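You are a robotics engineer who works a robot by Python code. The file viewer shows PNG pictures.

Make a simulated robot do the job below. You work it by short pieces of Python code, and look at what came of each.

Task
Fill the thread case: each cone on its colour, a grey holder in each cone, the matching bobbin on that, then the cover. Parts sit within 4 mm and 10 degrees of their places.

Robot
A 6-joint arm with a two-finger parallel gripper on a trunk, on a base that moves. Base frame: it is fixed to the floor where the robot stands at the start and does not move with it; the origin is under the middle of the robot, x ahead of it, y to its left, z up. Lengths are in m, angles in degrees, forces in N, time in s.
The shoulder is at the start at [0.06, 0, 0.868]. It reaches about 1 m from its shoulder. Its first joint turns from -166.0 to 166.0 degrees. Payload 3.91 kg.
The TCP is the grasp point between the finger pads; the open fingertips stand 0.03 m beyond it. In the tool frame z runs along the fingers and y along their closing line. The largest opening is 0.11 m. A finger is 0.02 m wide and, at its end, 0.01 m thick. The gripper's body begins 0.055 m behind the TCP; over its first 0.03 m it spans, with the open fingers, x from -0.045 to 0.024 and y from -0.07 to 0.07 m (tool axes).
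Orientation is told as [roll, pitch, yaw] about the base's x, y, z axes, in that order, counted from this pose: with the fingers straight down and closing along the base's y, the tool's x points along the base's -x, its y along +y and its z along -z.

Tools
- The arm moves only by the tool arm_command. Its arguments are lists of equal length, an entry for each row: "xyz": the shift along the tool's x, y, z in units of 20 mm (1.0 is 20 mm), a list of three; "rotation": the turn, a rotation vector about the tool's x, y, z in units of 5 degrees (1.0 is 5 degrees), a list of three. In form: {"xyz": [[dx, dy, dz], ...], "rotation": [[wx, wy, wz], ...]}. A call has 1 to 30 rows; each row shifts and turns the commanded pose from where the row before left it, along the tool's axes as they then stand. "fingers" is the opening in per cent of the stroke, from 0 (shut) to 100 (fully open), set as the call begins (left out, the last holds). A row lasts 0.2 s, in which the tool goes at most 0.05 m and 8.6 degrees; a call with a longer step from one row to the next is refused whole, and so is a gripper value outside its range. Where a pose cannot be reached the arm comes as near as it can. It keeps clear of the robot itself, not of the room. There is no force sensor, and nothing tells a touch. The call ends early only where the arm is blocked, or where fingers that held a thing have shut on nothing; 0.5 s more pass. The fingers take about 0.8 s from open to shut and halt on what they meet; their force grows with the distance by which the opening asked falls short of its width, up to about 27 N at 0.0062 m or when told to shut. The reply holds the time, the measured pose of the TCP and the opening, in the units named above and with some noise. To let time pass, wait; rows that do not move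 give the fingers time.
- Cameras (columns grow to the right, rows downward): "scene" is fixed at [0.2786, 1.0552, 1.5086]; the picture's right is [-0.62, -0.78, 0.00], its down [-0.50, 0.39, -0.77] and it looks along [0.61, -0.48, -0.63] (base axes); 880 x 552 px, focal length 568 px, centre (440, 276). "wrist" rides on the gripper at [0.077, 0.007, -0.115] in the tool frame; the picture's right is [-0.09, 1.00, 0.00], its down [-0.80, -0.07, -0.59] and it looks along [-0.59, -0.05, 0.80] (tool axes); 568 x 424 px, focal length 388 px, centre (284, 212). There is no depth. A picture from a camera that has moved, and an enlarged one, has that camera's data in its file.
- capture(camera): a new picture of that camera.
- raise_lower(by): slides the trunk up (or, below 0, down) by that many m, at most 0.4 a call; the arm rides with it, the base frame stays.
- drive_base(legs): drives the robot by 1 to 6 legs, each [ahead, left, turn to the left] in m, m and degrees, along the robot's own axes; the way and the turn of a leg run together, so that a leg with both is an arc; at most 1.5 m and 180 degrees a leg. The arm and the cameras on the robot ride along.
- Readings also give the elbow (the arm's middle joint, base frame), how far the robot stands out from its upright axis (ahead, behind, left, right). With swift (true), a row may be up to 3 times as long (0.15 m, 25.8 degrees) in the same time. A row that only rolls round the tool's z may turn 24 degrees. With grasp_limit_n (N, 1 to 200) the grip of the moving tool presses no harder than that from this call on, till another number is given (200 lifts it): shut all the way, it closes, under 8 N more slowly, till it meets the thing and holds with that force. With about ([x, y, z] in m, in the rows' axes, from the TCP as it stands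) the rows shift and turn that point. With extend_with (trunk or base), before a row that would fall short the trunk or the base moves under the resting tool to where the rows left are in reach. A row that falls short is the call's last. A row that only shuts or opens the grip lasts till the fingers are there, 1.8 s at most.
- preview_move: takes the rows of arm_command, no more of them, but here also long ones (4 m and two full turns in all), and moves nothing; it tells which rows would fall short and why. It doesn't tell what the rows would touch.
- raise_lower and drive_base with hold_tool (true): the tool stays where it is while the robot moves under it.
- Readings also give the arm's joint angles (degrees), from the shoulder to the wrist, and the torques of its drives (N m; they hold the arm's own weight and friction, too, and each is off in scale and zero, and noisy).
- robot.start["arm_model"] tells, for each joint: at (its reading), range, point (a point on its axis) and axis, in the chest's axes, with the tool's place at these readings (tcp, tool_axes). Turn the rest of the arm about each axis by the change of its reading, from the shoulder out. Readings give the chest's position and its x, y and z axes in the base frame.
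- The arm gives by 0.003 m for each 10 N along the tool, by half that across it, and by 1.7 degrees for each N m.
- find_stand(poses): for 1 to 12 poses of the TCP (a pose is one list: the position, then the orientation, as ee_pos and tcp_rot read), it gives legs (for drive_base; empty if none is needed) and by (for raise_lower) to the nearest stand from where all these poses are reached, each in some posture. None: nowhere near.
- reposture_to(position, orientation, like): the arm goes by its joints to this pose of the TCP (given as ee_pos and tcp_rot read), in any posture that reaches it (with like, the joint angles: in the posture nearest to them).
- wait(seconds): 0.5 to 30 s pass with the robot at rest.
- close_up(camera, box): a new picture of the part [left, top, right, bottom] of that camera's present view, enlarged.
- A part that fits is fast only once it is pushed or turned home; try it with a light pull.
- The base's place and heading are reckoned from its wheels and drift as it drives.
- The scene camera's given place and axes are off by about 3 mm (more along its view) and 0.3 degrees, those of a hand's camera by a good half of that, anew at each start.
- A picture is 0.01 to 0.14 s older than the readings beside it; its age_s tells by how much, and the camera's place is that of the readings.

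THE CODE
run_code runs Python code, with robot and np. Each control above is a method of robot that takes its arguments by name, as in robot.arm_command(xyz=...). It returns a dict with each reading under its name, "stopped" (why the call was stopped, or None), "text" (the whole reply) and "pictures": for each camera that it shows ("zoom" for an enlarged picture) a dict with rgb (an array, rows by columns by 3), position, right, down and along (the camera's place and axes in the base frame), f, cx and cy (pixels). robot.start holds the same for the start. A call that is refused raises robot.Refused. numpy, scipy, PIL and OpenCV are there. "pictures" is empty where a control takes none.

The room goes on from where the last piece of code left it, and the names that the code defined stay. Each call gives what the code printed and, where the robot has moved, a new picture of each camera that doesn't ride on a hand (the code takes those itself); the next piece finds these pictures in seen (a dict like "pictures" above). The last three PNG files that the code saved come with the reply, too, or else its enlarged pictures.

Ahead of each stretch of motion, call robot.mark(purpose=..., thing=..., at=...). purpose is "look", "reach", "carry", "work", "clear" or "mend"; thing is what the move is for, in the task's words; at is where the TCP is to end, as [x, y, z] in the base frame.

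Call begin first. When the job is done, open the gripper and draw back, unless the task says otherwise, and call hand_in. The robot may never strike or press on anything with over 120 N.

Request:
begin()

```text
The code runs in /workdir/runs/start0.
time_s: 0.0
ee_pos: [0.5406, 0.3891, 1.1054]
tcp_rot: [-0.2, -0.1, -8.7]
opening: 0.11
joint angles: [-45.0, 44.3, 0.0, 21.6, 0.0, 114.1, 53.7]
joint torques: [-0.24, -18.65, 0.06, -13.77, -1.2, -0.2, -0.26]
elbow: [0.245, 0.1861, 1.2108]
trunk travel left (down, up): [-0.283, 0.257]
robot x, y, heading: [-0.004, -0.003, 0.0]
stands out: [0.592, 0.28, 0.492, 0.28]
chest position: [0.0014, 0.0018, 0.8675]
chest axes: [[1.0, 0.0, -0.0011], [0.0, 1.0, -0.0015], [0.0011, 0.0015, 1.0]]
at 0 s; pictures: scene
```

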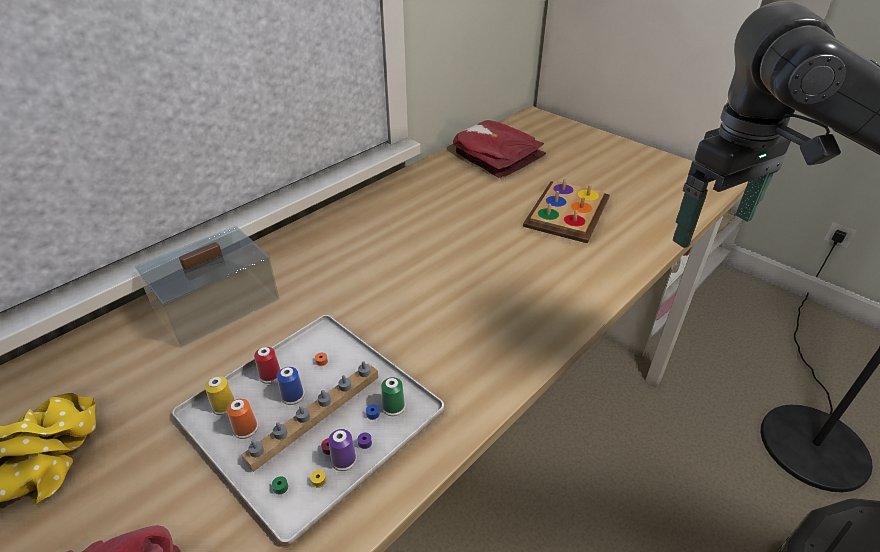

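```python
import json
from PIL import Image
print({k:v for k,v in robot.start.items() if k!='pictures'})
p=robot.start['pictures']['scene']
print({k:v for k,v in p.items() if k!='rgb'})
Z={}
for n,b in dict(tray=[160,300,460,550],case=[505,165,625,250],cover=[120,210,300,355]).items():
    r=robot.close_up(camera='scene',box=b)
    z=r['pictures']['zoom'];Z[n]=z
    print({k:v for k,v in z.items() if k!='rgb'},z['rgb'].shape)
    Image.fromarray(z['rgb']).save(n+'.png')
```

```text
{'stopped': None, 'text': 'time_s: 0.0\nee_pos: [0.5406, 0.3891, 1.1054]\ntcp_rot: [-0.2, -0.1, -8.7]\nopening: 0.11\njoint angles: [-45.0, 44.3, 0.0, 21.6, 0.0, 114.1, 53.7]\njoint torques: [-0.24, -18.65, 0.06, -13.77, -1.2, -0.2, -0.26]\nelbow: [0.245, 0.1861, 1.2108]\ntrunk travel left (down, up): [-0.283, 0.257]\nrobot x, y, heading: [-0.004, -0.003, 0.0]\nstands out: [0.592, 0.28, 0.492, 0.28]\nchest position: [0.0014, 0.0018, 0.8675]\nchest axes: [[1.0, 0.0, -0.0011], [0.0, 1.0, -0.0015], [0.0011, 0.0015, 1.0]]', 'time_s': 0.0, 'ee_pos': [0.5406, 0.3891, 1.1054], 'tcp_rot': [-0.2, -0.1, -8.7], 'opening': 0.11, 'joint angles': [-45.0, 44.3, 0.0, 21.6, 0.0, 114.1, 53.7], 'joint torques': [-0.24, -18.65, 0.06, -13.77, -1.2, -0.2, -0.26], 'elbow': [0.245, 0.1861, 1.2108], 'trunk travel left (down, up)': [-0.283, 0.257], 'robot x, y, heading': [-0.004, -0.003, 0.0], 'stands out': [0.592, 0.28, 0.492, 0.28], 'chest position': [0.0014, 0.0018, 0.8675], 'chest axes': [[1.0, 0.0, -0.0011], [0.0, 1.0, -0.0015], [0.0011, 0.0015, 1.0]], 'arm_model': {'at': [-45.03, 44.33, 0.0, 21.55, 0.01, 114.1, 53.69], 'range': [[-164.0, 164.0], [-84.0, 118.0], [0.0, 0.0], [2.0, 152.0], [-164.0, 164.0], [-115.0, 115.0], [-172.0, 172.0]], 'point': [[0.0593, -0.001, -0.1798], [0.0591, -0.0013, 0.0002], [0.1227, 0.0623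, 0.0926], [0.2458, 0.1855, 0.3432], [0.3345, 0.2743, 0.3449], [0.5384, 0.3862, 0.4452], [0.5385, 0.3864, 0.3753]], 'axis': [[0.0011, 0.0015, -1.0], [-0.7075, 0.7067, 0.0003], [0.0, 0.0, 0.0], [-0.7075, 0.7067, 0.0003], [0.6446, 0.6451, 0.4102], [-0.7075, 0.7067, 0.0005], [0.0012, 0.0019, -1.0]], 'slides': [False, False, False, False, False, False, False], 'tcp': [0.5386, 0.3866, 0.2403], 'tool_axes': [[-0.9886, 0.1504, -0.0009], [0.1504, 0.9886, 0.0021], [0.0012, 0.0019, -1.0]]}}
{'position': array([0.2786, 1.0552, 1.5086]), 'right': array([-0.62  , -0.7846,  0.    ]), 'down': array([-0.4981,  0.3936, -0.7727]), 'along': array([ 0.6063, -0.479 , -0.6348]), 'f': 568.5, 'cx': 440.0, 'cy': 276.0, 'age_s': 0.13}
{'position': array([0.2786, 1.0552, 1.5086]), 'right': array([-0.62  , -0.7846,  0.    ]), 'down': array([-0.4981,  0.3936, -0.7727]), 'along': array([ 0.6063, -0.479 , -0.6348]), 'f': 1255.2, 'cx': 727.0, 'cy': -53.0, 'age_s': 0.13} (552, 880, 3)
{'position': array([0.2786, 1.0552, 1.5086]), 'right': array([-0.62  , -0.7846,  0.    ]), 'down': array([-0.4981,  0.3936, -0.7727]), 'along': array([ 0.6063, -0.479 , -0.6348]), 'f': 3691.7, 'cx': -371.8, 'cy': 720.8, 'age_s': 0.13} (552, 880, 3)
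{'position': array([0.2786, 1.0552, 1.5086]), 'right': array([-0.62  , -0.7846,  0.    ]), 'down': array([-0.4981,  0.3936, -0.7727]), 'along': array([ 0.6063, -0.479 , -0.6348]), 'f': 2164.1, 'cx': 1315.6, 'cy': 251.3, 'age_s': 0.13} (552, 880, 3)
at 0 s; pictures: tray.png, case.png, cover.png
```

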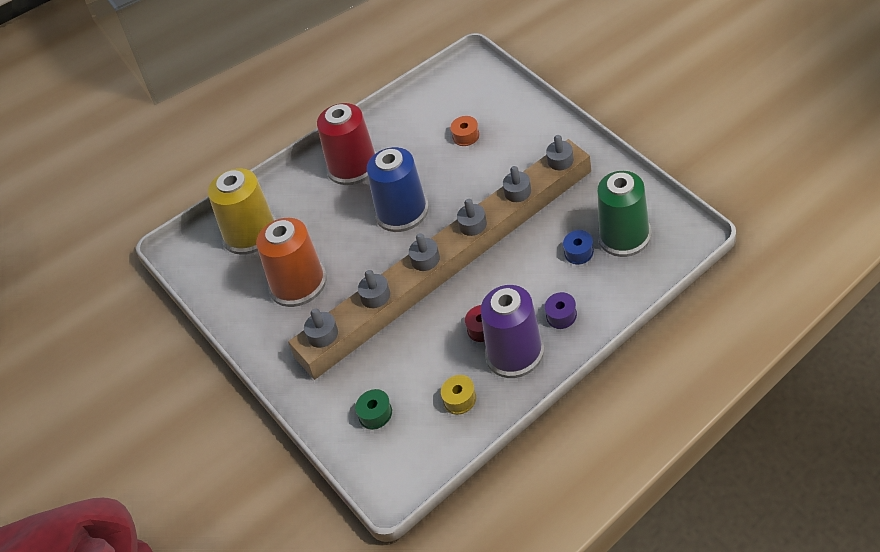

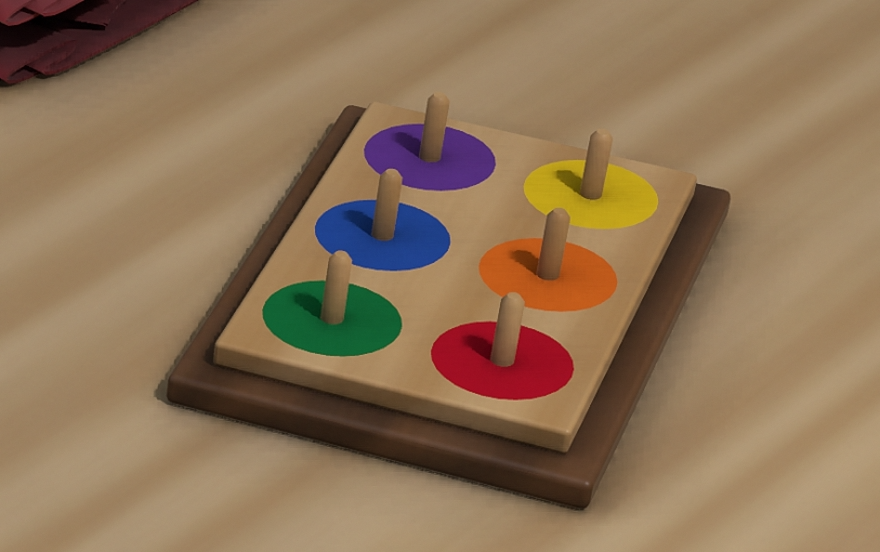

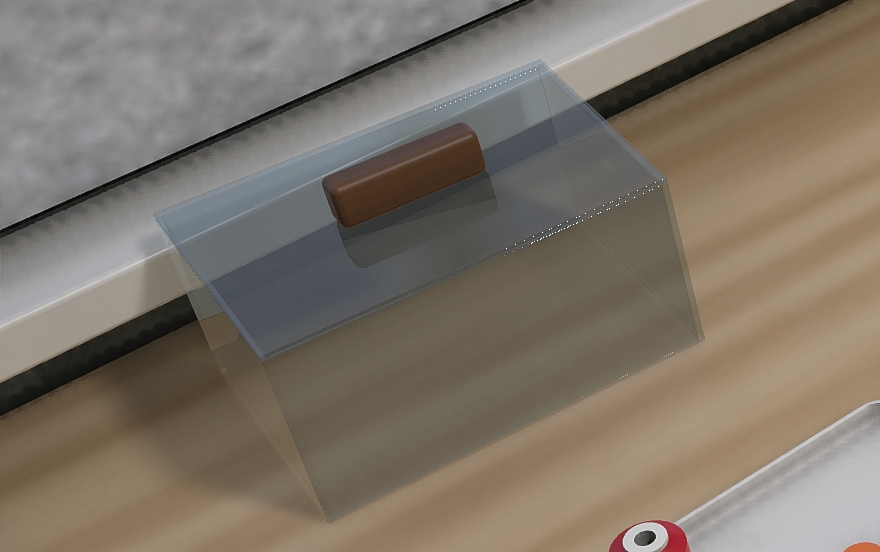

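```python
r=robot.capture(camera='wrist')
W0=r['pictures']['wrist']
print({k:v for k,v in W0.items() if k!='rgb'})
print({k:v for k,v in r.items() if k!='pictures'})
Image.fromarray(W0['rgb']).save('w0.png')
for n,b in dict(t1=[195,335,345,455],t2=[295,350,420,450]).items():
    r=robot.close_up(camera='scene',box=b)
    z=r['pictures']['zoom'];Z[n]=z
    print({k:v for k,v in z.items() if k!='rgb'},z['rgb'].shape)
    Image.fromarray(z['rgb']).save(n+'.png')
```

```text
{'position': array([0.465 , 0.4086, 1.2203]), 'right': array([ 0.2369,  0.9715, -0.002 ]), 'down': array([ 0.7819, -0.1895,  0.5938]), 'along': array([ 0.5766, -0.1422, -0.8046]), 'f': 388.5, 'cx': 284.0, 'cy': 212.0, 'age_s': 0.044}
{'stopped': None, 'text': 'taken', 'taken': ''}
{'position': array([0.2786, 1.0552, 1.5086]), 'right': array([-0.62  , -0.7846,  0.    ]), 'down': array([-0.4981,  0.3936, -0.7727]), 'along': array([ 0.6063, -0.479 , -0.6348]), 'f': 2615.0, 'cx': 1222.0, 'cy': -271.4, 'age_s': 0.13} (552, 880, 3)
{'position': array([0.2786, 1.0552, 1.5086]), 'right': array([-0.62  , -0.7846,  0.    ]), 'down': array([-0.4981,  0.3936, -0.7727]), 'along': array([ 0.6063, -0.479 , -0.6348]), 'f': 3137.9, 'cx': 895.4, 'cy': -408.5, 'age_s': 0.13} (552, 880, 3)
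at 0 s; pictures: w0.png, t1.png, t2.png
```

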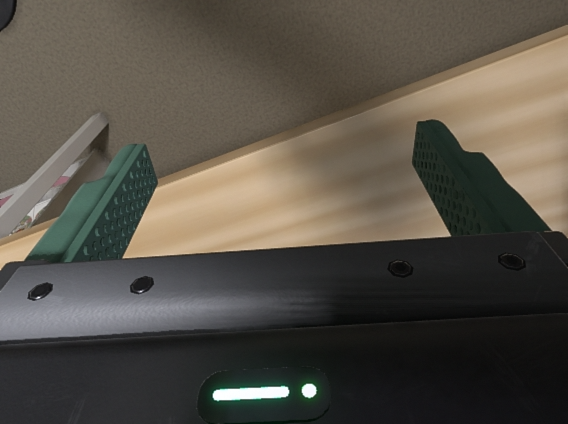

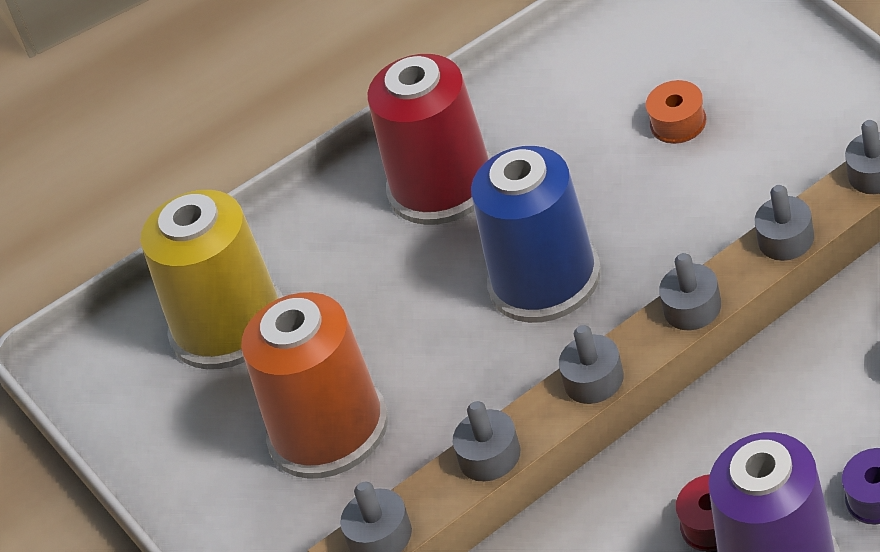

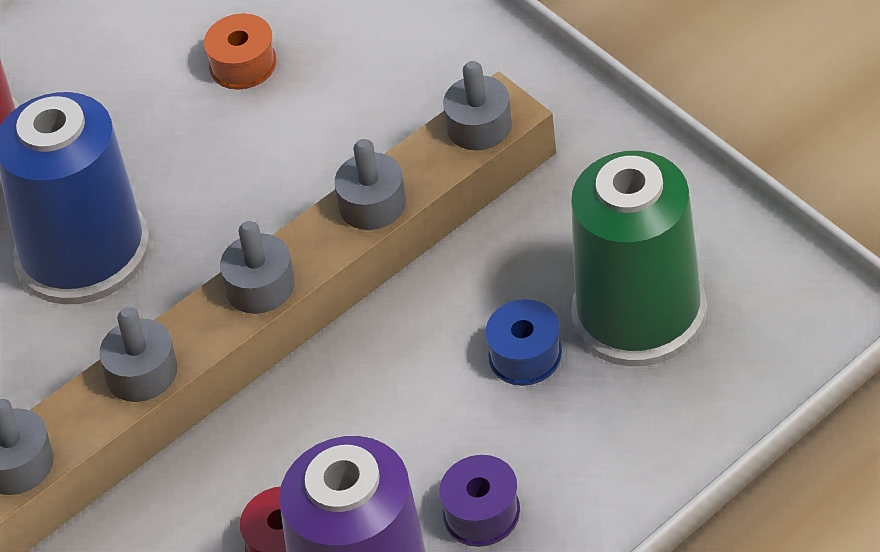

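```python
import cv2
from scipy.spatial.transform import Rotation as Rot
from scipy.optimize import least_squares
np.set_printoptions(precision=4,suppress=True,linewidth=160)
S0=robot.start['pictures']['scene']
def ray(c,u,v):
    d=c['along']+c['right']*(u-c['cx'])/c['f']+c['down']*(v-c['cy'])/c['f']
    return d/np.linalg.norm(d)
def onz(c,u,v,z):
    d=ray(c,u,v);return c['position']+d*(z-c['position'][2])/d[2]
def proj(c,P):
    q=np.asarray(P,float)-c['position'];w=q@c['along']
    return np.stack([c['cx']+c['f']*(q@c['right'])/w,c['cy']+c['f']*(q@c['down'])/w],-1)
def zoom(cam,b,n=None):
    z=robot.close_up(camera=cam,box=[int(x) for x in b])['pictures']['zoom']
    if n: Image.fromarray(z['rgb']).save(n+'.png');Z[n]=z
    return z
zoom('scene',[480,270,700,460],'e1')
zoom('wrist',[150,20,568,200],'e2')
zoom('scene',[650,120,800,260],'e3')
for n in ['e1','e2','e3']: print({k:v for k,v in Z[n].items() if k!='rgb'},Z[n]['rgb'].shape)
```

```text
{'position': array([0.2786, 1.0552, 1.5086]), 'right': array([-0.62  , -0.7846,  0.    ]), 'down': array([-0.4981,  0.3936, -0.7727]), 'along': array([ 0.6063, -0.479 , -0.6348]), 'f': 1651.6, 'cx': 4.2, 'cy': 17.4, 'age_s': 0.13} (552, 880, 3)
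{'position': array([0.465 , 0.4086, 1.2203]), 'right': array([ 0.2369,  0.9715, -0.002 ]), 'down': array([ 0.7819, -0.1895,  0.5938]), 'along': array([ 0.5766, -0.1422, -0.8046]), 'f': 527.9, 'cx': 182.1, 'cy': 288.1, 'age_s': 0.044} (424, 568, 3)
{'position': array([0.2786, 1.0552, 1.5086]), 'right': array([-0.62  , -0.7846,  0.    ]), 'down': array([-0.4981,  0.3936, -0.7727]), 'along': array([ 0.6063, -0.479 , -0.6348]), 'f': 2241.4, 'cx': -683.7, 'cy': 615.1, 'age_s': 0.13} (552, 880, 3)
at 0 s; pictures: e1.png, e2.png, e3.png
```

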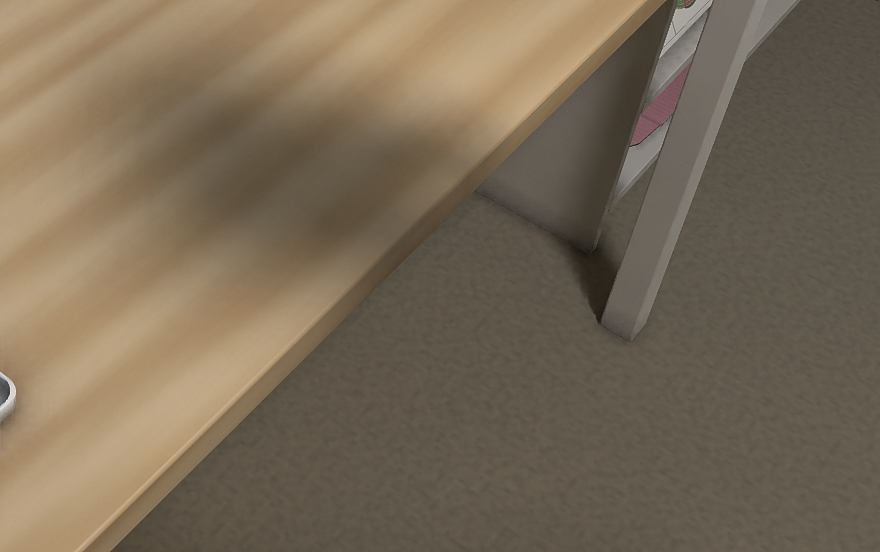

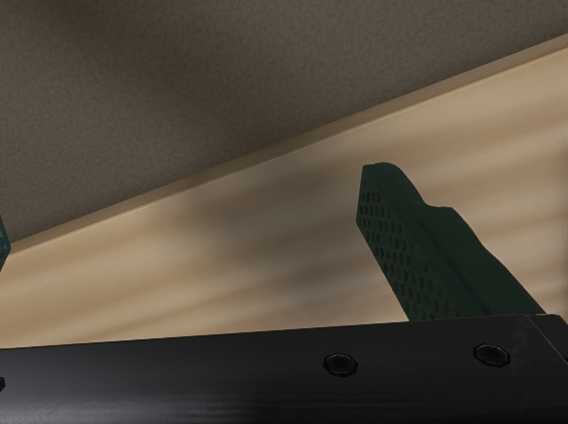

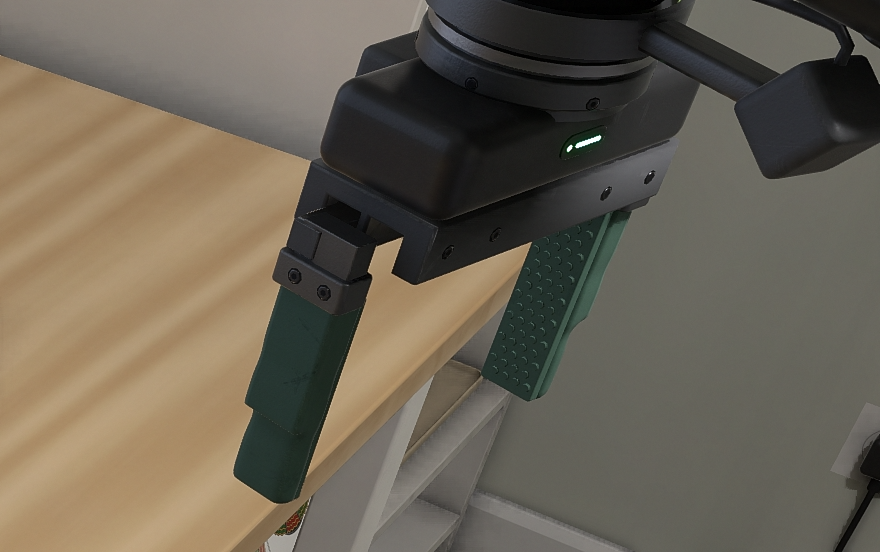

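```python
for z in [0.70,0.72,0.74,0.76,0.78,0.8,0.85,0.9]:
    a=onz(Z['e1'],78,548,z);b=onz(Z['e1'],640,6,z)
    c=onz(Z['e2'],20,252,z);d=onz(Z['e2'],560,49,z)
    t=(b-a)/np.linalg.norm(b-a);n=np.array([-t[1],t[0],0])
    print(z,a,b,(c-a)@n,(d-a)@n)
print(onz(Z['e1'],633,341,0),onz(Z['e1'],600,322,0),onz(W0,100,113,0))
```

```text
0.7 [0.6619 0.7003 0.7   ] [0.7553 0.0484 0.7   ] 0.0010506471314976212 -0.004560375505368267
0.72 [0.6524 0.709  0.72  ] [0.7435 0.0733 0.72  ] 6.85184841861765e-05 -0.0053268200228753495
0.74 [0.6429 0.7178 0.74  ] [0.7317 0.0982 0.74  ] -0.0009136101631256253 -0.006093264540382342
0.76 [0.6334 0.7266 0.76  ] [0.7199 0.1231 0.76  ] -0.0018957388104372118 -0.006859709057889352
0.78 [0.624  0.7354 0.78  ] [0.7081 0.148  0.78  ] -0.0028778674577488767 -0.007626153575396423
0.8 [0.6145 0.7442 0.8   ] [0.6963 0.1729 0.8   ] -0.003859996105060592 -0.008392598092903608
0.85 [0.5908 0.7661 0.85  ] [0.6668 0.2352 0.85  ] -0.006315317723339572 -0.010308709386671205
0.9 [0.5671 0.7881 0.9   ] [0.6374 0.2974 0.9   ] -0.008770639341618664 -0.012224820680438835
[ 0.8018 -0.2891  0.    ] [ 0.8429 -0.2829  0.    ] [ 0.8038 -0.2994  0.    ]
at 0 s; pictures: none, as the robot has not moved
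```

```python
for zt in [0.72,0.76]:
    print('zt',zt)
    T=Z['tray']
    for n,(u,v) in dict(c1=(135,247),c2=(476,32),c3=(738,232),c4=(385,541)).items(): print(n,onz(T,u,v,zt+0.01))
    C=Z['case']
    for n,(u,v) in dict(pur=(430,157),yel=(591,194),blu=(383,235),ora=(548,274),gre=(332,318),red=(502,360)).items(): print(n,onz(C,u,v,zt+0.02))
    for n,(u,v) in dict(a=(167,402),b=(588,508)).items(): print(n,onz(C,u,v,zt))
    V=Z['cover']
    for n,(u,v) in dict(a=(329,523),b=(705,340),c=(585,222)).items(): print(n,onz(V,u,v,zt))
    for h in [0.10,0.11,0.12,0.13]:
        print(h,[onz(V,u,v,zt+h)[:2] for u,v in [(263,360),(666,179),(541,59),(153,215)]])
    print('back edge',onz(S0,0,365,zt),onz(S0,533,107,zt))
```

```text
zt 0.72
c1 [1.0194 1.0411 0.73  ]
c2 [1.0679 0.7204 0.73  ]
c3 [0.7473 0.6742 0.73  ]
c4 [0.6985 0.9938 0.73  ]
pur [ 1.0932 -0.      0.74  ]
yel [ 1.0342 -0.0288  0.74  ]
blu [1.0644 0.0587 0.74  ]
ora [1.0058 0.0298 0.74  ]
gre [1.036  0.1176 0.74  ]
red [0.977  0.0889 0.74  ]
a [1.0544 0.1841 0.72  ]
b [0.9116 0.1124 0.72  ]
a [1.1691 0.9777 0.72  ]
b [1.1788 0.7695 0.72  ]
c [1.3173 0.778  0.72  ]
0.1 [array([1.1811, 0.9759]), array([1.1934, 0.765 ]), array([1.3398, 0.7716]), array([1.3281, 0.9842])]
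0.11 [array([1.168, 0.977]), array([1.1801, 0.7692]), array([1.3244, 0.7757]), array([1.3128, 0.9853])]
0.12 [array([1.1549, 0.9782]), array([1.1668, 0.7734]), array([1.309 , 0.7799]), array([1.2976, 0.9863])]
0.13 [array([1.1418, 0.9793]), array([1.1536, 0.7777]), array([1.2936, 0.784 ]), array([1.2824, 0.9873])]
back edge [1.3306 1.2533 0.72  ] [ 1.5497 -0.3549  0.72  ]
zt 0.76
c1 [0.9813 1.0418 0.77  ]
c2 [1.0273 0.7376 0.77  ]
c3 [0.7232 0.6938 0.77  ]
c4 [0.6769 0.9969 0.77  ]
pur [1.0508 0.0549 0.78  ]
yel [0.9949 0.0276 0.78  ]
blu [1.0236 0.1105 0.78  ]
ora [0.9679 0.0832 0.78  ]
gre [0.9966 0.1664 0.78  ]
red [0.9407 0.1391 0.78  ]
a [1.015  0.2283 0.76  ]
b [0.8795 0.1602 0.76  ]
a [1.124  0.9817 0.76  ]
b [1.1332 0.7839 0.76  ]
c [1.2646 0.7921 0.76  ]
0.1 [array([1.1287, 0.9805]), array([1.1403, 0.7819]), array([1.2782, 0.7881]), array([1.2671, 0.9883])]
0.11 [array([1.1156, 0.9816]), array([1.127 , 0.7861]), array([1.2627, 0.7922]), array([1.2519, 0.9894])]
0.12 [array([1.1025, 0.9828]), array([1.1137, 0.7903]), array([1.2473, 0.7963]), array([1.2366, 0.9904])]
0.13 [array([1.0893, 0.9839]), array([1.1004, 0.7945]), array([1.2319, 0.8005]), array([1.2214, 0.9914])]
back edge [1.2772 1.2433 0.76  ] [ 1.4852 -0.2834  0.76  ]
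at 0 s; pictures: none, as the robot has not moved
```

```python
AM=robot.start['arm_model']
AT=np.array(AM['at']);PT=np.array(AM['point']);AX=np.array(AM['axis']);RG=np.array(AM['range'])
TCP0=np.array(AM['tcp']);TA=np.array(AM['tool_axes']).T
def fk(q,full=False):
    R=np.eye(3);t=np.zeros(3);pts=[]
    for i in range(7):
        pts.append(R@PT[i]+t)
        if i==2: continue
        Ri=Rot.from_rotvec(AX[i]/np.linalg.norm(AX[i])*np.radians(q[i]-AT[i])).as_matrix()
        ti=PT[i]-Ri@PT[i]
        t=R@ti+t;R=R@Ri
    return (R@TCP0+t,R@TA,pts) if full else (R@TCP0+t,R@TA)
R0=np.diag([-1.,1,-1])
def Rrpy(r,p,y): return Rot.from_euler('xyz',[r,p,y],degrees=True).as_matrix()@R0
def Ryaw(y): return Rrpy(0,0,y)
idx=[0,1,3,4,5,6]
def ik(p,R,q0=None):
    q0=np.array([-np.degrees(np.arctan2(p[1],p[0]-.06)),45,0,60,0,75,0.]) if q0 is None else np.array(q0,float)
    def f(x):
        q=np.zeros(7);q[idx]=x;a,b=fk(q)
        return np.r_[(a-p),0.2*Rot.from_matrix(b@R.T).as_rotvec()]
    s=least_squares(f,np.clip(q0[idx],RG[idx,0]+.1,RG[idx,1]-.1),bounds=(RG[idx,0],RG[idx,1]))
    q=np.zeros(7);q[idx]=s.x
    return q,np.linalg.norm(s.fun)
print(fk(AT),Rrpy(-.2,-.1,-8.7))
zt=0.74;T=Z['tray']
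cone_px=dict(yel=(230,180),red=(338,113),blu=(389,158),ora=(280,230),gre=(620,182),pur=(505,300))
bob_px=dict(ora=(464,125),blu=(577,241),pur=(560,305),red=(479,318),yel=(457,389),gre=(372,404))
hol_px=[(318,323),(372,285),(423,247),(471,212),(516,179),(560,148)]
for k,v in cone_px.items(): print('cone',k,onz(T,*v,zt+0.06))
for k,v in bob_px.items(): print('bob',k,onz(T,*v,zt+0.015))
for v in hol_px: print('hol',onz(T,*v,zt+0.035))
tg=dict(yelcone=[0.98,0.97,.8],redcone=[1.0,.86,.8],grecone=[.76,.76,.8],purpeg=[1.072,0.027,.82],yelpeg=[1.015,0,.82],purhigh=[1.072,0.027,.92],cover=[1.216,.881,.885])
for bx,by,h,up in [(0.35,0.45,8,0),(0.35,0.45,8,.12),(0.36,0.42,0,.12),(0.42,0.5,8,.15),(0.47,0.52,8,.2)]:
    Rb=Rot.from_euler('z',h,degrees=True).as_matrix()
    print(bx,by,h,up)
    for k,p in tg.items():
        q,e=ik(Rb.T@(np.array(p)-[bx,by,.8675+up]),Rb.T@Ryaw(0));print('  ',k,q.round(0),round(e,4))
zoom('scene',[700,400,880,552],'base')
print(robot.find_stand(poses=[list(p)+[0,0,0] for k,p in tg.items() if k!='cover'])['text'])
print(robot.find_stand(poses=[list(p)+[0,0,0] for k,p in tg.items()])['text'])
```

```text
(array([0.5386, 0.3866, 0.2403]), array([[-0.9886,  0.1504,  0.0012],
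       [ 0.1504,  0.9886,  0.0019],
       [-0.0009,  0.0021, -1.    ]])) [[-0.9885  0.1513  0.0012]
 [ 0.1513  0.9885 -0.0037]
 [-0.0017 -0.0035 -1.    ]]
cone yel [0.97   0.9685 0.8   ]
cone red [0.983  0.8785 0.8   ]
cone blu [0.9175 0.8684 0.8   ]
cone ora [0.9047 0.9581 0.8   ]
cone gre [0.793  0.7475 0.8   ]
cone pur [0.7575 0.8643 0.8   ]
bob ora [0.9524 0.7932 0.755 ]
bob blu [0.7994 0.7845 0.755 ]
bob pur [0.7604 0.824  0.755 ]
bob red [0.7863 0.8739 0.755 ]
bob yel [0.7475 0.9126 0.755 ]
bob gre [0.7724 0.9616 0.755 ]
hol [0.8368 0.9659 0.775 ]
hol [0.8422 0.9237 0.775 ]
hol [0.8492 0.8807 0.775 ]
hol [0.8556 0.8383 0.775 ]
hol [0.862  0.7964 0.775 ]
hol [0.8676 0.7539 0.775 ]
0.35 0.45 8 0
   yelcone [-39.  75.   0.  11.  -0.  94.  47.] 0.0
   redcone [-32.  64.   0.  34.  -0.  82.  40.] 0.0
   grecone [-41.  34.   0.  92.  -0.  55.  49.] 0.0
   purpeg [ 36.  78.   0.   2.  -0.  98. -28.] 0.0107
   yelpeg [ 40.  72.   0.  14.  -0.  94. -32.] 0.0
   purhigh [ 36.  71.   0.   2.  -1. 102. -28.] 0.0288
   cover [-25.  75.   0.   2.  -2.  82.  33.] 0.1036
0.35 0.45 8 0.12
   yelcone [-39.  81.   0.  18.  -0.  82.  47.] 0.0
   redcone [-31.  71.   0.  39.  -0.  70.  40.] 0.0
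   grecone [-41.  47.   0.  96.  -0.  38.  49.] 0.0
   purpeg [ 36.  86.   0.   2.  -0.  92. -28.] 0.0004
   yelpeg [ 40.  77.   0.  22.  -0.  81. -32.] 0.0
   purhigh [ 36.  79.   0.   2.  -0.  97. -28.] 0.0081
   cover [-24.  83.   0.   2.  -2.  77.  33.] 0.0888
0.36 0.42 0 0.12
   yelcone [-49.  86.   0.   6.  -0.  88.  49.] 0.0
   redcone [-42.  73.   0.  34.  -0.  73.  42.] 0.0
   grecone [-53.  48.   0.  92.   0.  40.  53.] 0.0
   purpeg [ 26.  78.   0.  21.  -0.  82. -26.] 0.0
   yelpeg [ 30.  72.   0.  34.  -0.  74. -30.] 0.0
   purhigh [ 26.  73.   0.  15.  -0.  92. -26.] 0.0
   cover [-35.  83.   0.   2.  -2.  76.  35.] 0.0954
0.42 0.5 8 0.15
   yelcone [-40.  69.   0.  49.  -0.  62.  48.] 0.0
   redcone [-32.  64.   0.  62.  -0.  55.  40.] 0.0
   grecone [-44.  46.   0. 110.  -0.  24.  52.] 0.0
   purpeg [ 42.  80.   0.  20.  -0.  80. -34.] 0.0
   yelpeg [ 46.  75.   0.  31.  -0.  74. -38.] 0.0
   purhigh [ 42.  75.   0.  16.  -0.  89. -34.] 0.0
   cover [-24.  84.   0.   2.  -1.  88.  32.] 0.0274
0.47 0.52 8 0.2
   yelcone [-42.  69.   0.  61.  -0.  51.  50.] 0.0
   redcone [-34.  64.   0.  73.  -0.  43.  42.] 0.0
   grecone [-49.  53.   0. 118.  -0.  10.  57.] 0.0
   purpeg [ 46.  80.   0.  30.  -0.  70. -38.] 0.0
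   yelpeg [ 50.  76.   0.  38.  -0.  66. -42.] 0.0
   purhigh [ 46.  72.   0.  30.  -0.  78. -38.] 0.0
   cover [-24.  82.   0.  15.  -0.  84.  32.] 0.0
legs: [[0.6, 0.45, 0.0]]
by: 0.0
legs: [[0.675, 0.525, 0.0]]
by: 0.0
at 0 s; pictures: scene, base.png
```

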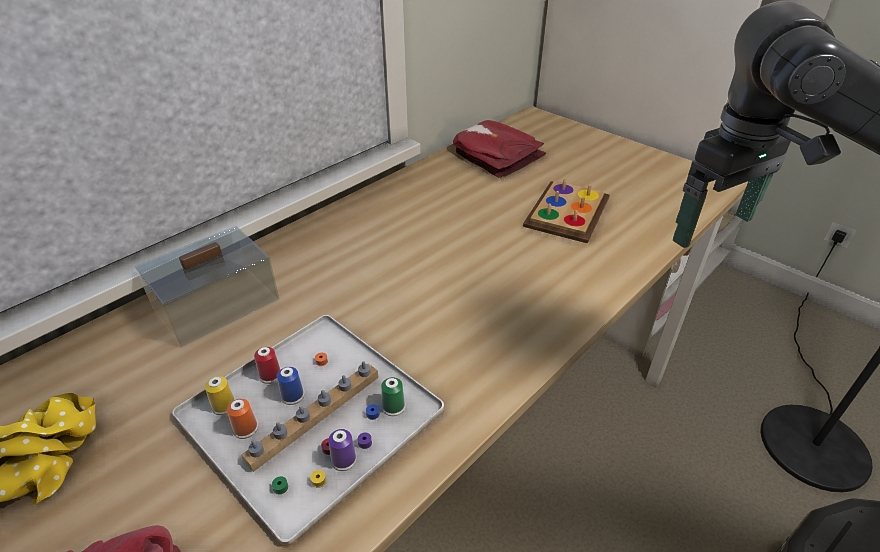

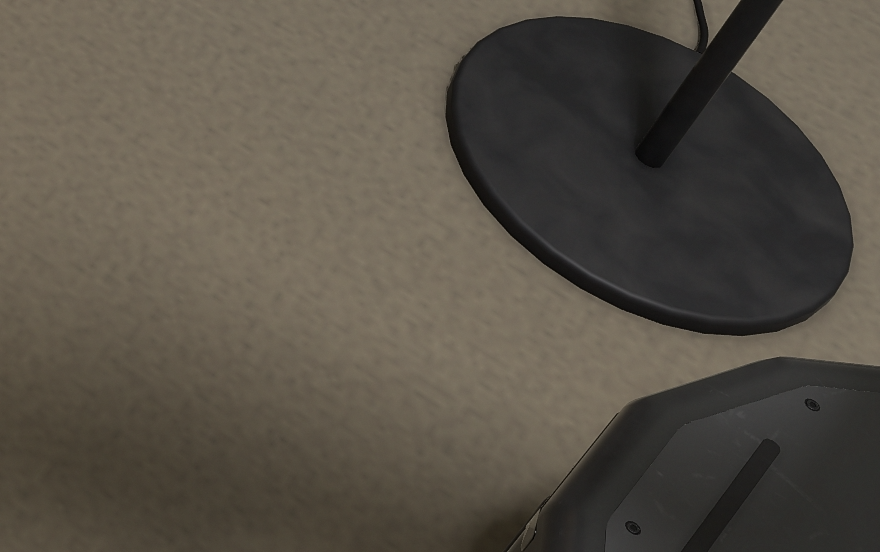

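```python
# reference enlargements of the untouched scene (robot still out of the way)
REF={}
for i,(u,v) in enumerate([(250,385),(320,370),(375,400),(250,440),(330,455),(290,480)]):
    REF['t%d'%i]=zoom('scene',[u-73,v-46,u+73,v+46])
REF['case']=zoom('scene',[494,163,640,255])
for i,(u,v) in enumerate([(175,275),(235,260),(185,315),(245,295)]):
    REF['v%d'%i]=zoom('scene',[u-73,v-46,u+73,v+46])
robot.mark(purpose='reach',thing='cones on the tray',at=[0.97,0.81,1.105])
r=robot.raise_lower(by=0.15,hold_tool=True);print(r['text'])
r=robot.drive_base(legs=[[0.43,0.42,0]]);print(r['text'])
LAST=r
W1=robot.capture(camera='wrist')['pictures']['wrist'];Image.fromarray(W1['rgb']).save('w1.png')
print({k:v for k,v in W1.items() if k!='rgb'})
```

```text
time_s: 2.8
ee_pos: [0.541, 0.3903, 1.1063]
tcp_rot: [-0.3, 0.0, -8.6]
opening: 0.11
joint angles: [-45.1, 42.8, 0.0, 48.2, 0.0, 89.1, 53.7]
joint torques: [-0.11, -18.58, 0.16, -14.23, -1.3, -0.1, -0.26]
elbow: [0.2412, 0.1815, 1.3652]
trunk travel left (down, up): [-0.433, 0.107]
robot x, y, heading: [-0.004, -0.003, 0.0]
stands out: [0.592, 0.28, 0.484, 0.28]
chest position: [0.0008, 0.0008, 1.0172]
chest axes: [[1.0, 0.0, -0.001], [0.0, 1.0, -0.0015], [0.001, 0.0015, 1.0]]
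time_s: 6.1
ee_pos: [0.9702, 0.79, 1.1064]
tcp_rot: [-0.2, 0.1, -8.8]
opening: 0.11
joint angles: [-45.0, 42.5, 0.0, 48.4, 0.0, 89.1, 53.7]
joint torques: [-0.07, -18.85, 0.11, -13.74, -1.35, -0.15, -0.28]
elbow: [0.6674, 0.5814, 1.366]
trunk travel left (down, up): [-0.433, 0.107]
robot x, y, heading: [0.4264, 0.4025, -0.1]
stands out: [0.592, 0.28, 0.484, 0.28]
chest position: [0.4306, 0.4043, 1.0183]
chest axes: [[1.0, -0.0023, -0.0019], [0.0023, 1.0, -0.0025], [0.0019, 0.0025, 1.0]]
{'position': array([0.895 , 0.8091, 1.2202]), 'right': array([ 0.2388,  0.9711, -0.0029]), 'down': array([ 0.7827, -0.1907,  0.5925]), 'along': array([ 0.5748, -0.1438, -0.8056]), 'f': 388.5, 'cx': 284.0, 'cy': 212.0, 'age_s': 0.049}
at 6 s; pictures: scene, w1.png
```

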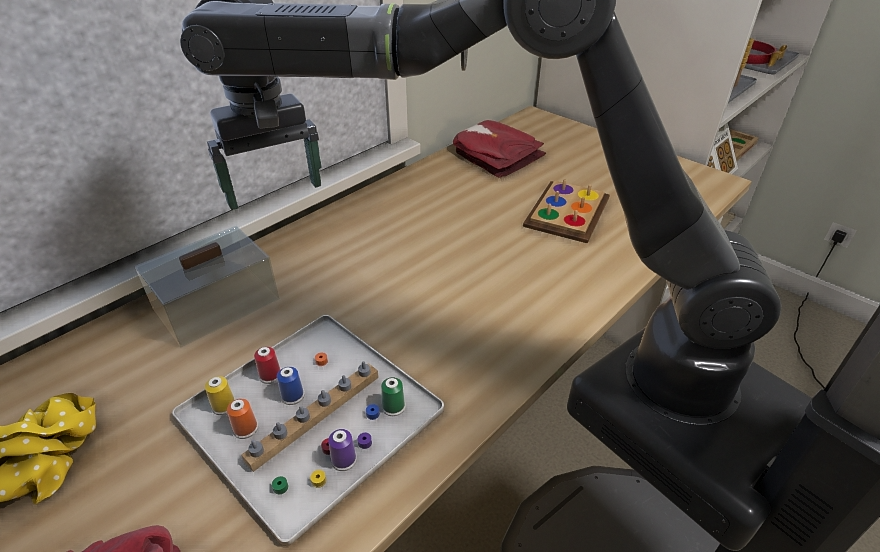

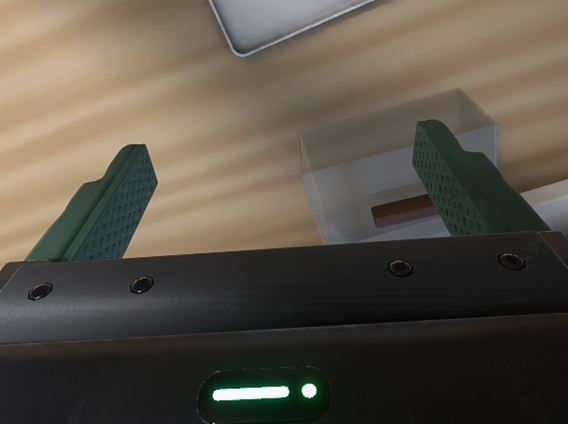

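```python
zoom('wrist',[285,75,515,247],'wc')
zoom('scene',[190,90,340,215],'g1')
zoom('wrist',[190,0,400,157],'wt')
for n in ['wc','g1','wt']: print({k:v for k,v in Z[n].items() if k!='rgb'},Z[n]['rgb'].shape)
for i in range(5):
    w=robot.capture(camera='wrist')['pictures']['wrist'];print(w['position'],w['along'],w['right'])
```

```text
{'position': array([0.895 , 0.8091, 1.2202]), 'right': array([ 0.2388,  0.9711, -0.0029]), 'down': array([ 0.7827, -0.1907,  0.5925]), 'along': array([ 0.5748, -0.1438, -0.8056]), 'f': 957.7, 'cx': -2.0, 'cy': 337.7, 'age_s': 0.049} (424, 568, 3)
{'position': array([0.2786, 1.0552, 1.5086]), 'right': array([-0.62  , -0.7846,  0.    ]), 'down': array([-0.4981,  0.3936, -0.7727]), 'along': array([ 0.6063, -0.479 , -0.6348]), 'f': 2510.4, 'cx': 1212.8, 'cy': 821.4, 'age_s': 0.102} (552, 880, 3)
{'position': array([0.895 , 0.8091, 1.2202]), 'right': array([ 0.2388,  0.9711, -0.0029]), 'down': array([ 0.7827, -0.1907,  0.5925]), 'along': array([ 0.5748, -0.1438, -0.8056]), 'f': 1049.2, 'cx': 254.3, 'cy': 572.5, 'age_s': 0.049} (424, 568, 3)
[0.895  0.8091 1.2202] [ 0.5748 -0.1438 -0.8056] [ 0.2388  0.9711 -0.0029]
[0.895  0.8091 1.2202] [ 0.5748 -0.1438 -0.8056] [ 0.2388  0.9711 -0.0029]
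[0.895  0.8091 1.2202] [ 0.5748 -0.1438 -0.8056] [ 0.2388  0.9711 -0.0029]
[0.895  0.8091 1.2202] [ 0.5748 -0.1438 -0.8056] [ 0.2388  0.9711 -0.0029]
[0.895  0.8091 1.2202] [ 0.5748 -0.1438 -0.8056] [ 0.2388  0.9711 -0.0029]
at 6 s; pictures: wc.png, g1.png, wt.png
```

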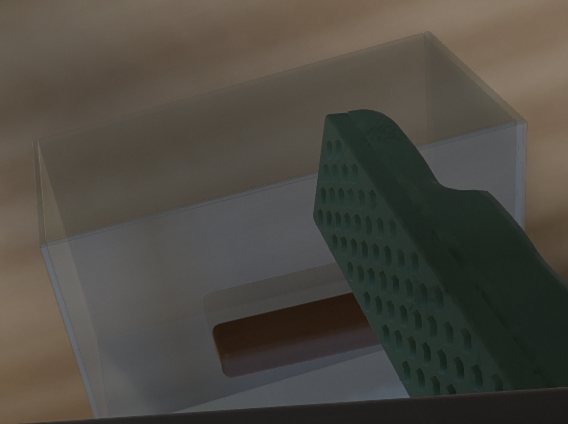

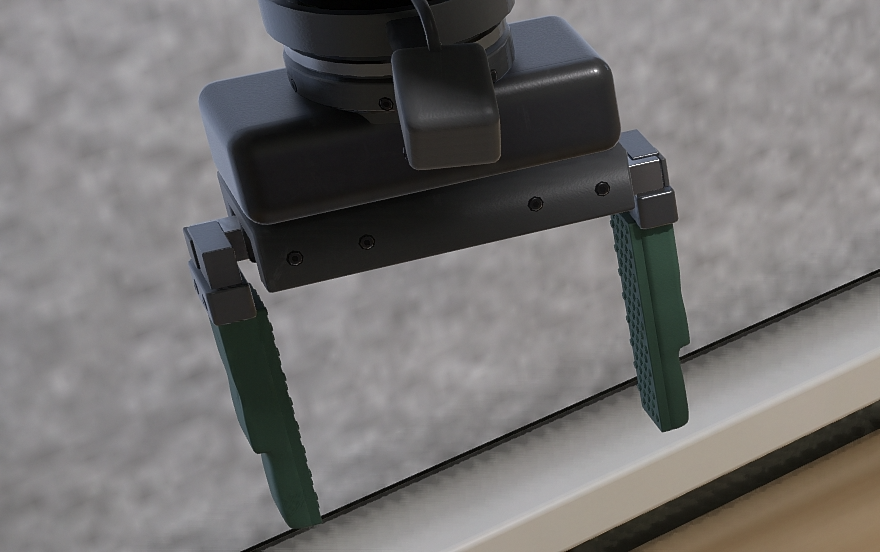

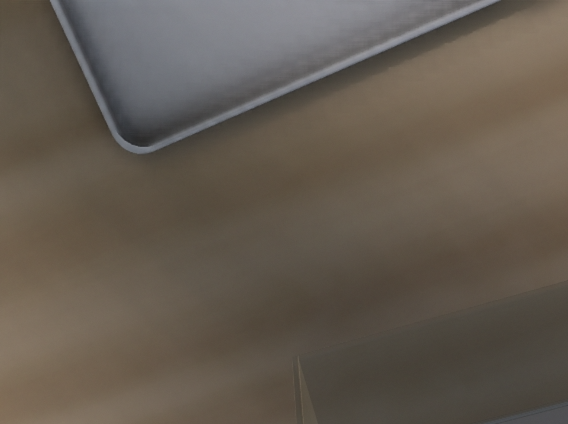

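```python
def tri(obs):
    A=np.zeros((3,3));b=np.zeros(3)
    for c,u,v in obs:
        d=ray(c,u,v);M=np.eye(3)-np.outer(d,d);A+=M;b+=M@c['position']
    P=np.linalg.solve(A,b)
    return P,[round(float(np.linalg.norm(np.cross(P-c['position'],ray(c,u,v)))*1000),2) for c,u,v in obs]
V=Z['cover']
for a,b in [((329,523),(428,32)),((705,340),(34,141)),((263,360),(526,121)),((666,179),(41,246))]:
    print(tri([(V,*a),(Z['wc'],*b)]))
print(tri([(Z['tray'],477,34),(Z['wt'],132,150)]))
def pose(r): return np.array(r['ee_pos']),Rrpy(*r['tcp_rot'])
sw=[(512,261),(400,268.5),(142,285),(40,291)]
for rr,W,G,ss in [(robot.start,W0,Z['e3'],[(448,252),(496,234.5),(606,193.5),(650,177)]),(LAST,W1,Z['g1'],[(295,258),(367,242),(535,204),(602,188.5)])]:
    p,R=pose(rr)
    print('cam in tool',R.T@(W['position']-p),R.T@W['right'],R.T@W['down'],R.T@W['along'])
    for a,b in zip(ss,sw):
        P,e=tri([(G,*a),(W,*b)]);print(R.T@(P-p),e)
zoom('wrist',[395,105,490,176],'fR');zoom('wrist',[85,130,180,201],'fL')
for n in ['fR','fL']: print({k:v for k,v in Z[n].items() if k in('f','cx','cy')})
```

```text
(array([1.0948, 0.976 , 0.7764]), [10.53, 10.53])
(array([1.0961, 0.7859, 0.7882]), [9.42, 9.42])
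(array([1.0965, 0.9768, 0.8755]), [9.36, 9.36])
(array([1.0956, 0.7862, 0.8893]), [9.57, 9.57])
(array([0.9899, 0.7445, 0.8027]), [7.79, 7.79])
cam in tool [ 0.0775  0.0074 -0.1151] [-0.0872  0.9962 -0.0013] [-0.8026 -0.0711 -0.5922] [-0.5901 -0.0505  0.8058]
[ 0.024   0.0441 -0.0658] [2.36, 2.36]
[ 0.0245  0.024  -0.0663] [2.25, 2.25]
[ 0.0265 -0.0224 -0.0682] [2.19, 2.19]
[ 0.0283 -0.0397 -0.0699] [2.24, 2.24]
cam in tool [ 0.0774  0.007  -0.1137] [-0.0874  0.9962 -0.0007] [-0.8016 -0.0708 -0.5937] [-0.5914 -0.0514  0.8048]
[ 0.0111  0.0551 -0.0579] [7.8, 7.8]
[ 0.0127  0.0323 -0.0591] [8.52, 8.52]
[ 0.0523 -0.0056 -0.0868] [3.46, 3.46]
[ 0.0452 -0.0248 -0.0817] [0.41, 0.41]
{'f': 2320.1, 'cx': -662.5, 'cy': 639.0}
{'f': 2320.1, 'cx': 1188.7, 'cy': 489.7}
at 6 s; pictures: fR.png, fL.png
```

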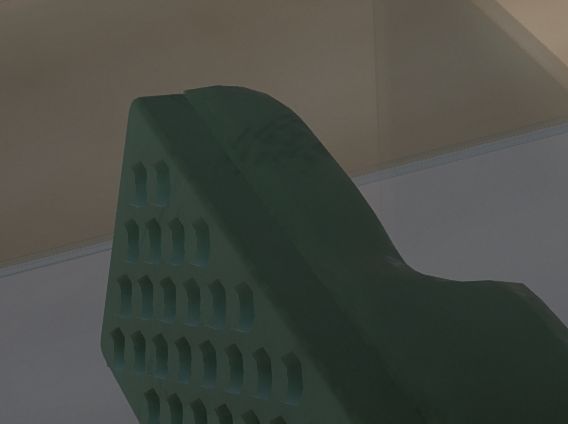

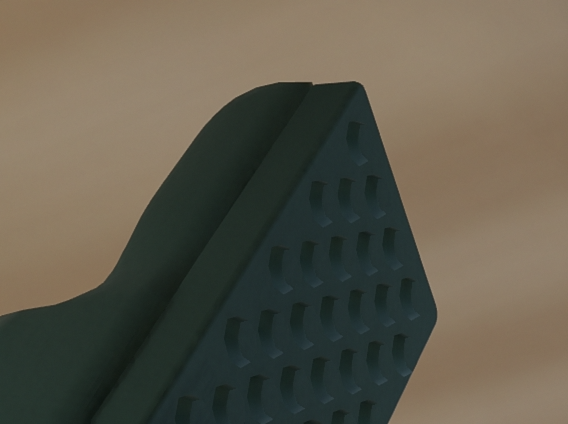

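```python
def camR(c):
    U,_,Vt=np.linalg.svd(np.c_[c['right'],c['down'],c['along']]);return U@Vt
def mk(c,p,R):
    d=dict(c);d['position']=p;d['right'],d['down'],d['along']=R.T;return d
Mp=np.array([0.0774,0.0071,-0.1147]);U,_,Vt=np.linalg.svd(np.array([[-0.0873,0.9962,-0.001],[-0.8021,-0.071,-0.593],[-0.5908,-0.051,0.8053]]).T);MR=U@Vt
def toolpose(w):
    R=camR(w)@MR.T;return w['position']-R@Mp,R
def rv(x): return Rot.from_rotvec(x).as_matrix()
def wfix(w,e):
    p,R=toolpose(w);return mk(w,p+R@(Mp+e[:3]),R@rv(e[3:])@MR)
B0=np.array([0.43,0.40,0])
def sfix(c,e,D):
    Rd=rv([0,0,D[2]]);return mk(c,Rd@(c['position']+e[:3]-B0)+B0+[D[0],D[1],0],Rd@rv(e[3:])@camR(c))
cov=[((329,523),(428,32)),((705,340),(34,141)),((263,360),(526,121)),((666,179),(41,246))]
g0=[(448,252),(496,234.5),(606,193.5),(650,177)];g1=[(295,258),(367,242),(535,204),(602,188.5)]
def res(x):
    es,ew,D=x[:6],x[6:12],x[12:15];sx,sz,y1,y2=x[15:19];P=x[19:].reshape(-1,3)
    r=[es[:3]/.0035,es[3:]/np.radians(.3),ew[:3]/.0018,ew[3:]/np.radians(.17),D/[.03,.03,.03]]
    sc=np.array([[sx,y,sz] for y in (y1,y2,-y2,-y1)])
    for W,G,ss,d in [(W0,Z['e3'],g0,np.zeros(3)),(W1,Z['g1'],g1,D)]:
        p,R=toolpose(W);r.append(((proj(sfix(G,es,d),p+sc@R.T)-ss)/2.).ravel())
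    r.append(((proj(wfix(W1,ew),p+sc@R.T)-sw)/1.5).ravel())
    fc=np.array([[.01,.055,.03],[-.01,.055,.03]])
    r.append(((proj(wfix(Z['fR'],ew),p+fc@R.T)-[(131,97),(99,355)])/12).ravel())
    r.append(((proj(wfix(Z['fL'],ew),p+(fc*[1,-1,1])@R.T)-[(362,80),(440,318)])/12).ravel())
    for i,(a,b) in enumerate(cov):
        r+= [(proj(sfix(V,es,D),P[i])-a)/2,(proj(wfix(Z['wc'],ew),P[i])-b)/1.5]
    r+=[(proj(sfix(Z['tray'],es,D),P[4])-(477,34))/2,(proj(wfix(Z['wt'],ew),P[4])-(132,150))/4]
    r+=[np.array([P[0,2]-P[1,2],P[2,2]-P[3,2],*(P[0,:2]-P[2,:2]),*(P[1,:2]-P[3,:2])])/.0007]
    return np.concatenate(r)
x0=np.r_[np.zeros(15),.024,-.066,.044,.024,1.1,.976,.77,1.1,.786,.77,1.1,.976,.88,1.1,.786,.88,.99,.74,.79]
s=least_squares(res,x0,x_scale=.001);x=s.x
print(s.cost,x[:6],x[6:12],x[12:15],x[15:19],x[19:].reshape(-1,3),sep='\n');print(s.fun.round(1))
print(np.sqrt(np.diag(np.linalg.inv(s.jac.T@s.jac))))
ES,EW,DD=x[:6],x[6:12],x[12:15]
```

```text
3.188703046484311
[ 0.0006  0.0016 -0.0039 -0.0005  0.0047  0.002 ]
[-0.0006  0.0004 -0.0009 -0.0018 -0.0007 -0.0005]
[-0.0084 -0.0136 -0.0053]
[ 0.0225 -0.0625  0.0459  0.0251]
[[1.0903 0.9693 0.7741]
 [1.1001 0.7775 0.774 ]
 [1.0901 0.9694 0.8762]
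 [1.1002 0.7775 0.8762]
 [0.9926 0.7347 0.7859]]
[ 0.2  0.5 -1.1 -0.1  0.9  0.4 -0.3  0.2 -0.5 -0.6 -0.2 -0.2 -0.3 -0.5 -0.2  0.1  0.1 -0.1 -0.  -0.  -0.  -0.1  0.1  0.   0.3  0.   0.  -0.1 -0.2 -0.2 -0.1
  0.   0.1  0.  -0.1 -0.  -0.2 -0.1  0.2 -0.1 -0.2 -0.1  0.2  0.  -0.2  0.2  0.4  0.7  0.4  0.6  0.1 -0.  -0.3  0.1 -0.  -0.5 -0.1 -0.4  0.1  0.4 -0.1  0.2
 -0.1 -0.3  0.1 -0.3 -0.   0.1 -0.   0.3 -0.1 -0.1 -0. ]
[0.0025 0.0033 0.0024 0.0022 0.0033 0.0034 0.0007 0.0003 0.0009 0.002  0.0026 0.0025 0.0047 0.004  0.0069 0.0008 0.0011 0.0004 0.0003 0.0022 0.0016 0.0037
 0.0024 0.001  0.0037 0.0022 0.0016 0.003  0.0023 0.0009 0.003  0.0025 0.0017 0.0049]
at 6 s; pictures: none, as the robot has not moved
```

```python
def crop(c,box,s,n):
    l,t,r,b=box
    im=cv2.resize(c['rgb'][t:b,l:r],None,fx=s,fy=s,interpolation=cv2.INTER_CUBIC)
    d=dict(c);d['rgb']=im;d['f']=c['f']*s;d['cx']=(c['cx']-l)*s;d['cy']=(c['cy']-t)*s
    if n: Image.fromarray(im).save(n+'.png')
    return d
for k in ['t2','t4','t5']: Image.fromarray(REF[k]['rgb']).save(k+'.png')
```

```text
at 6 s; pictures: t2.png, t4.png, t5.png
```

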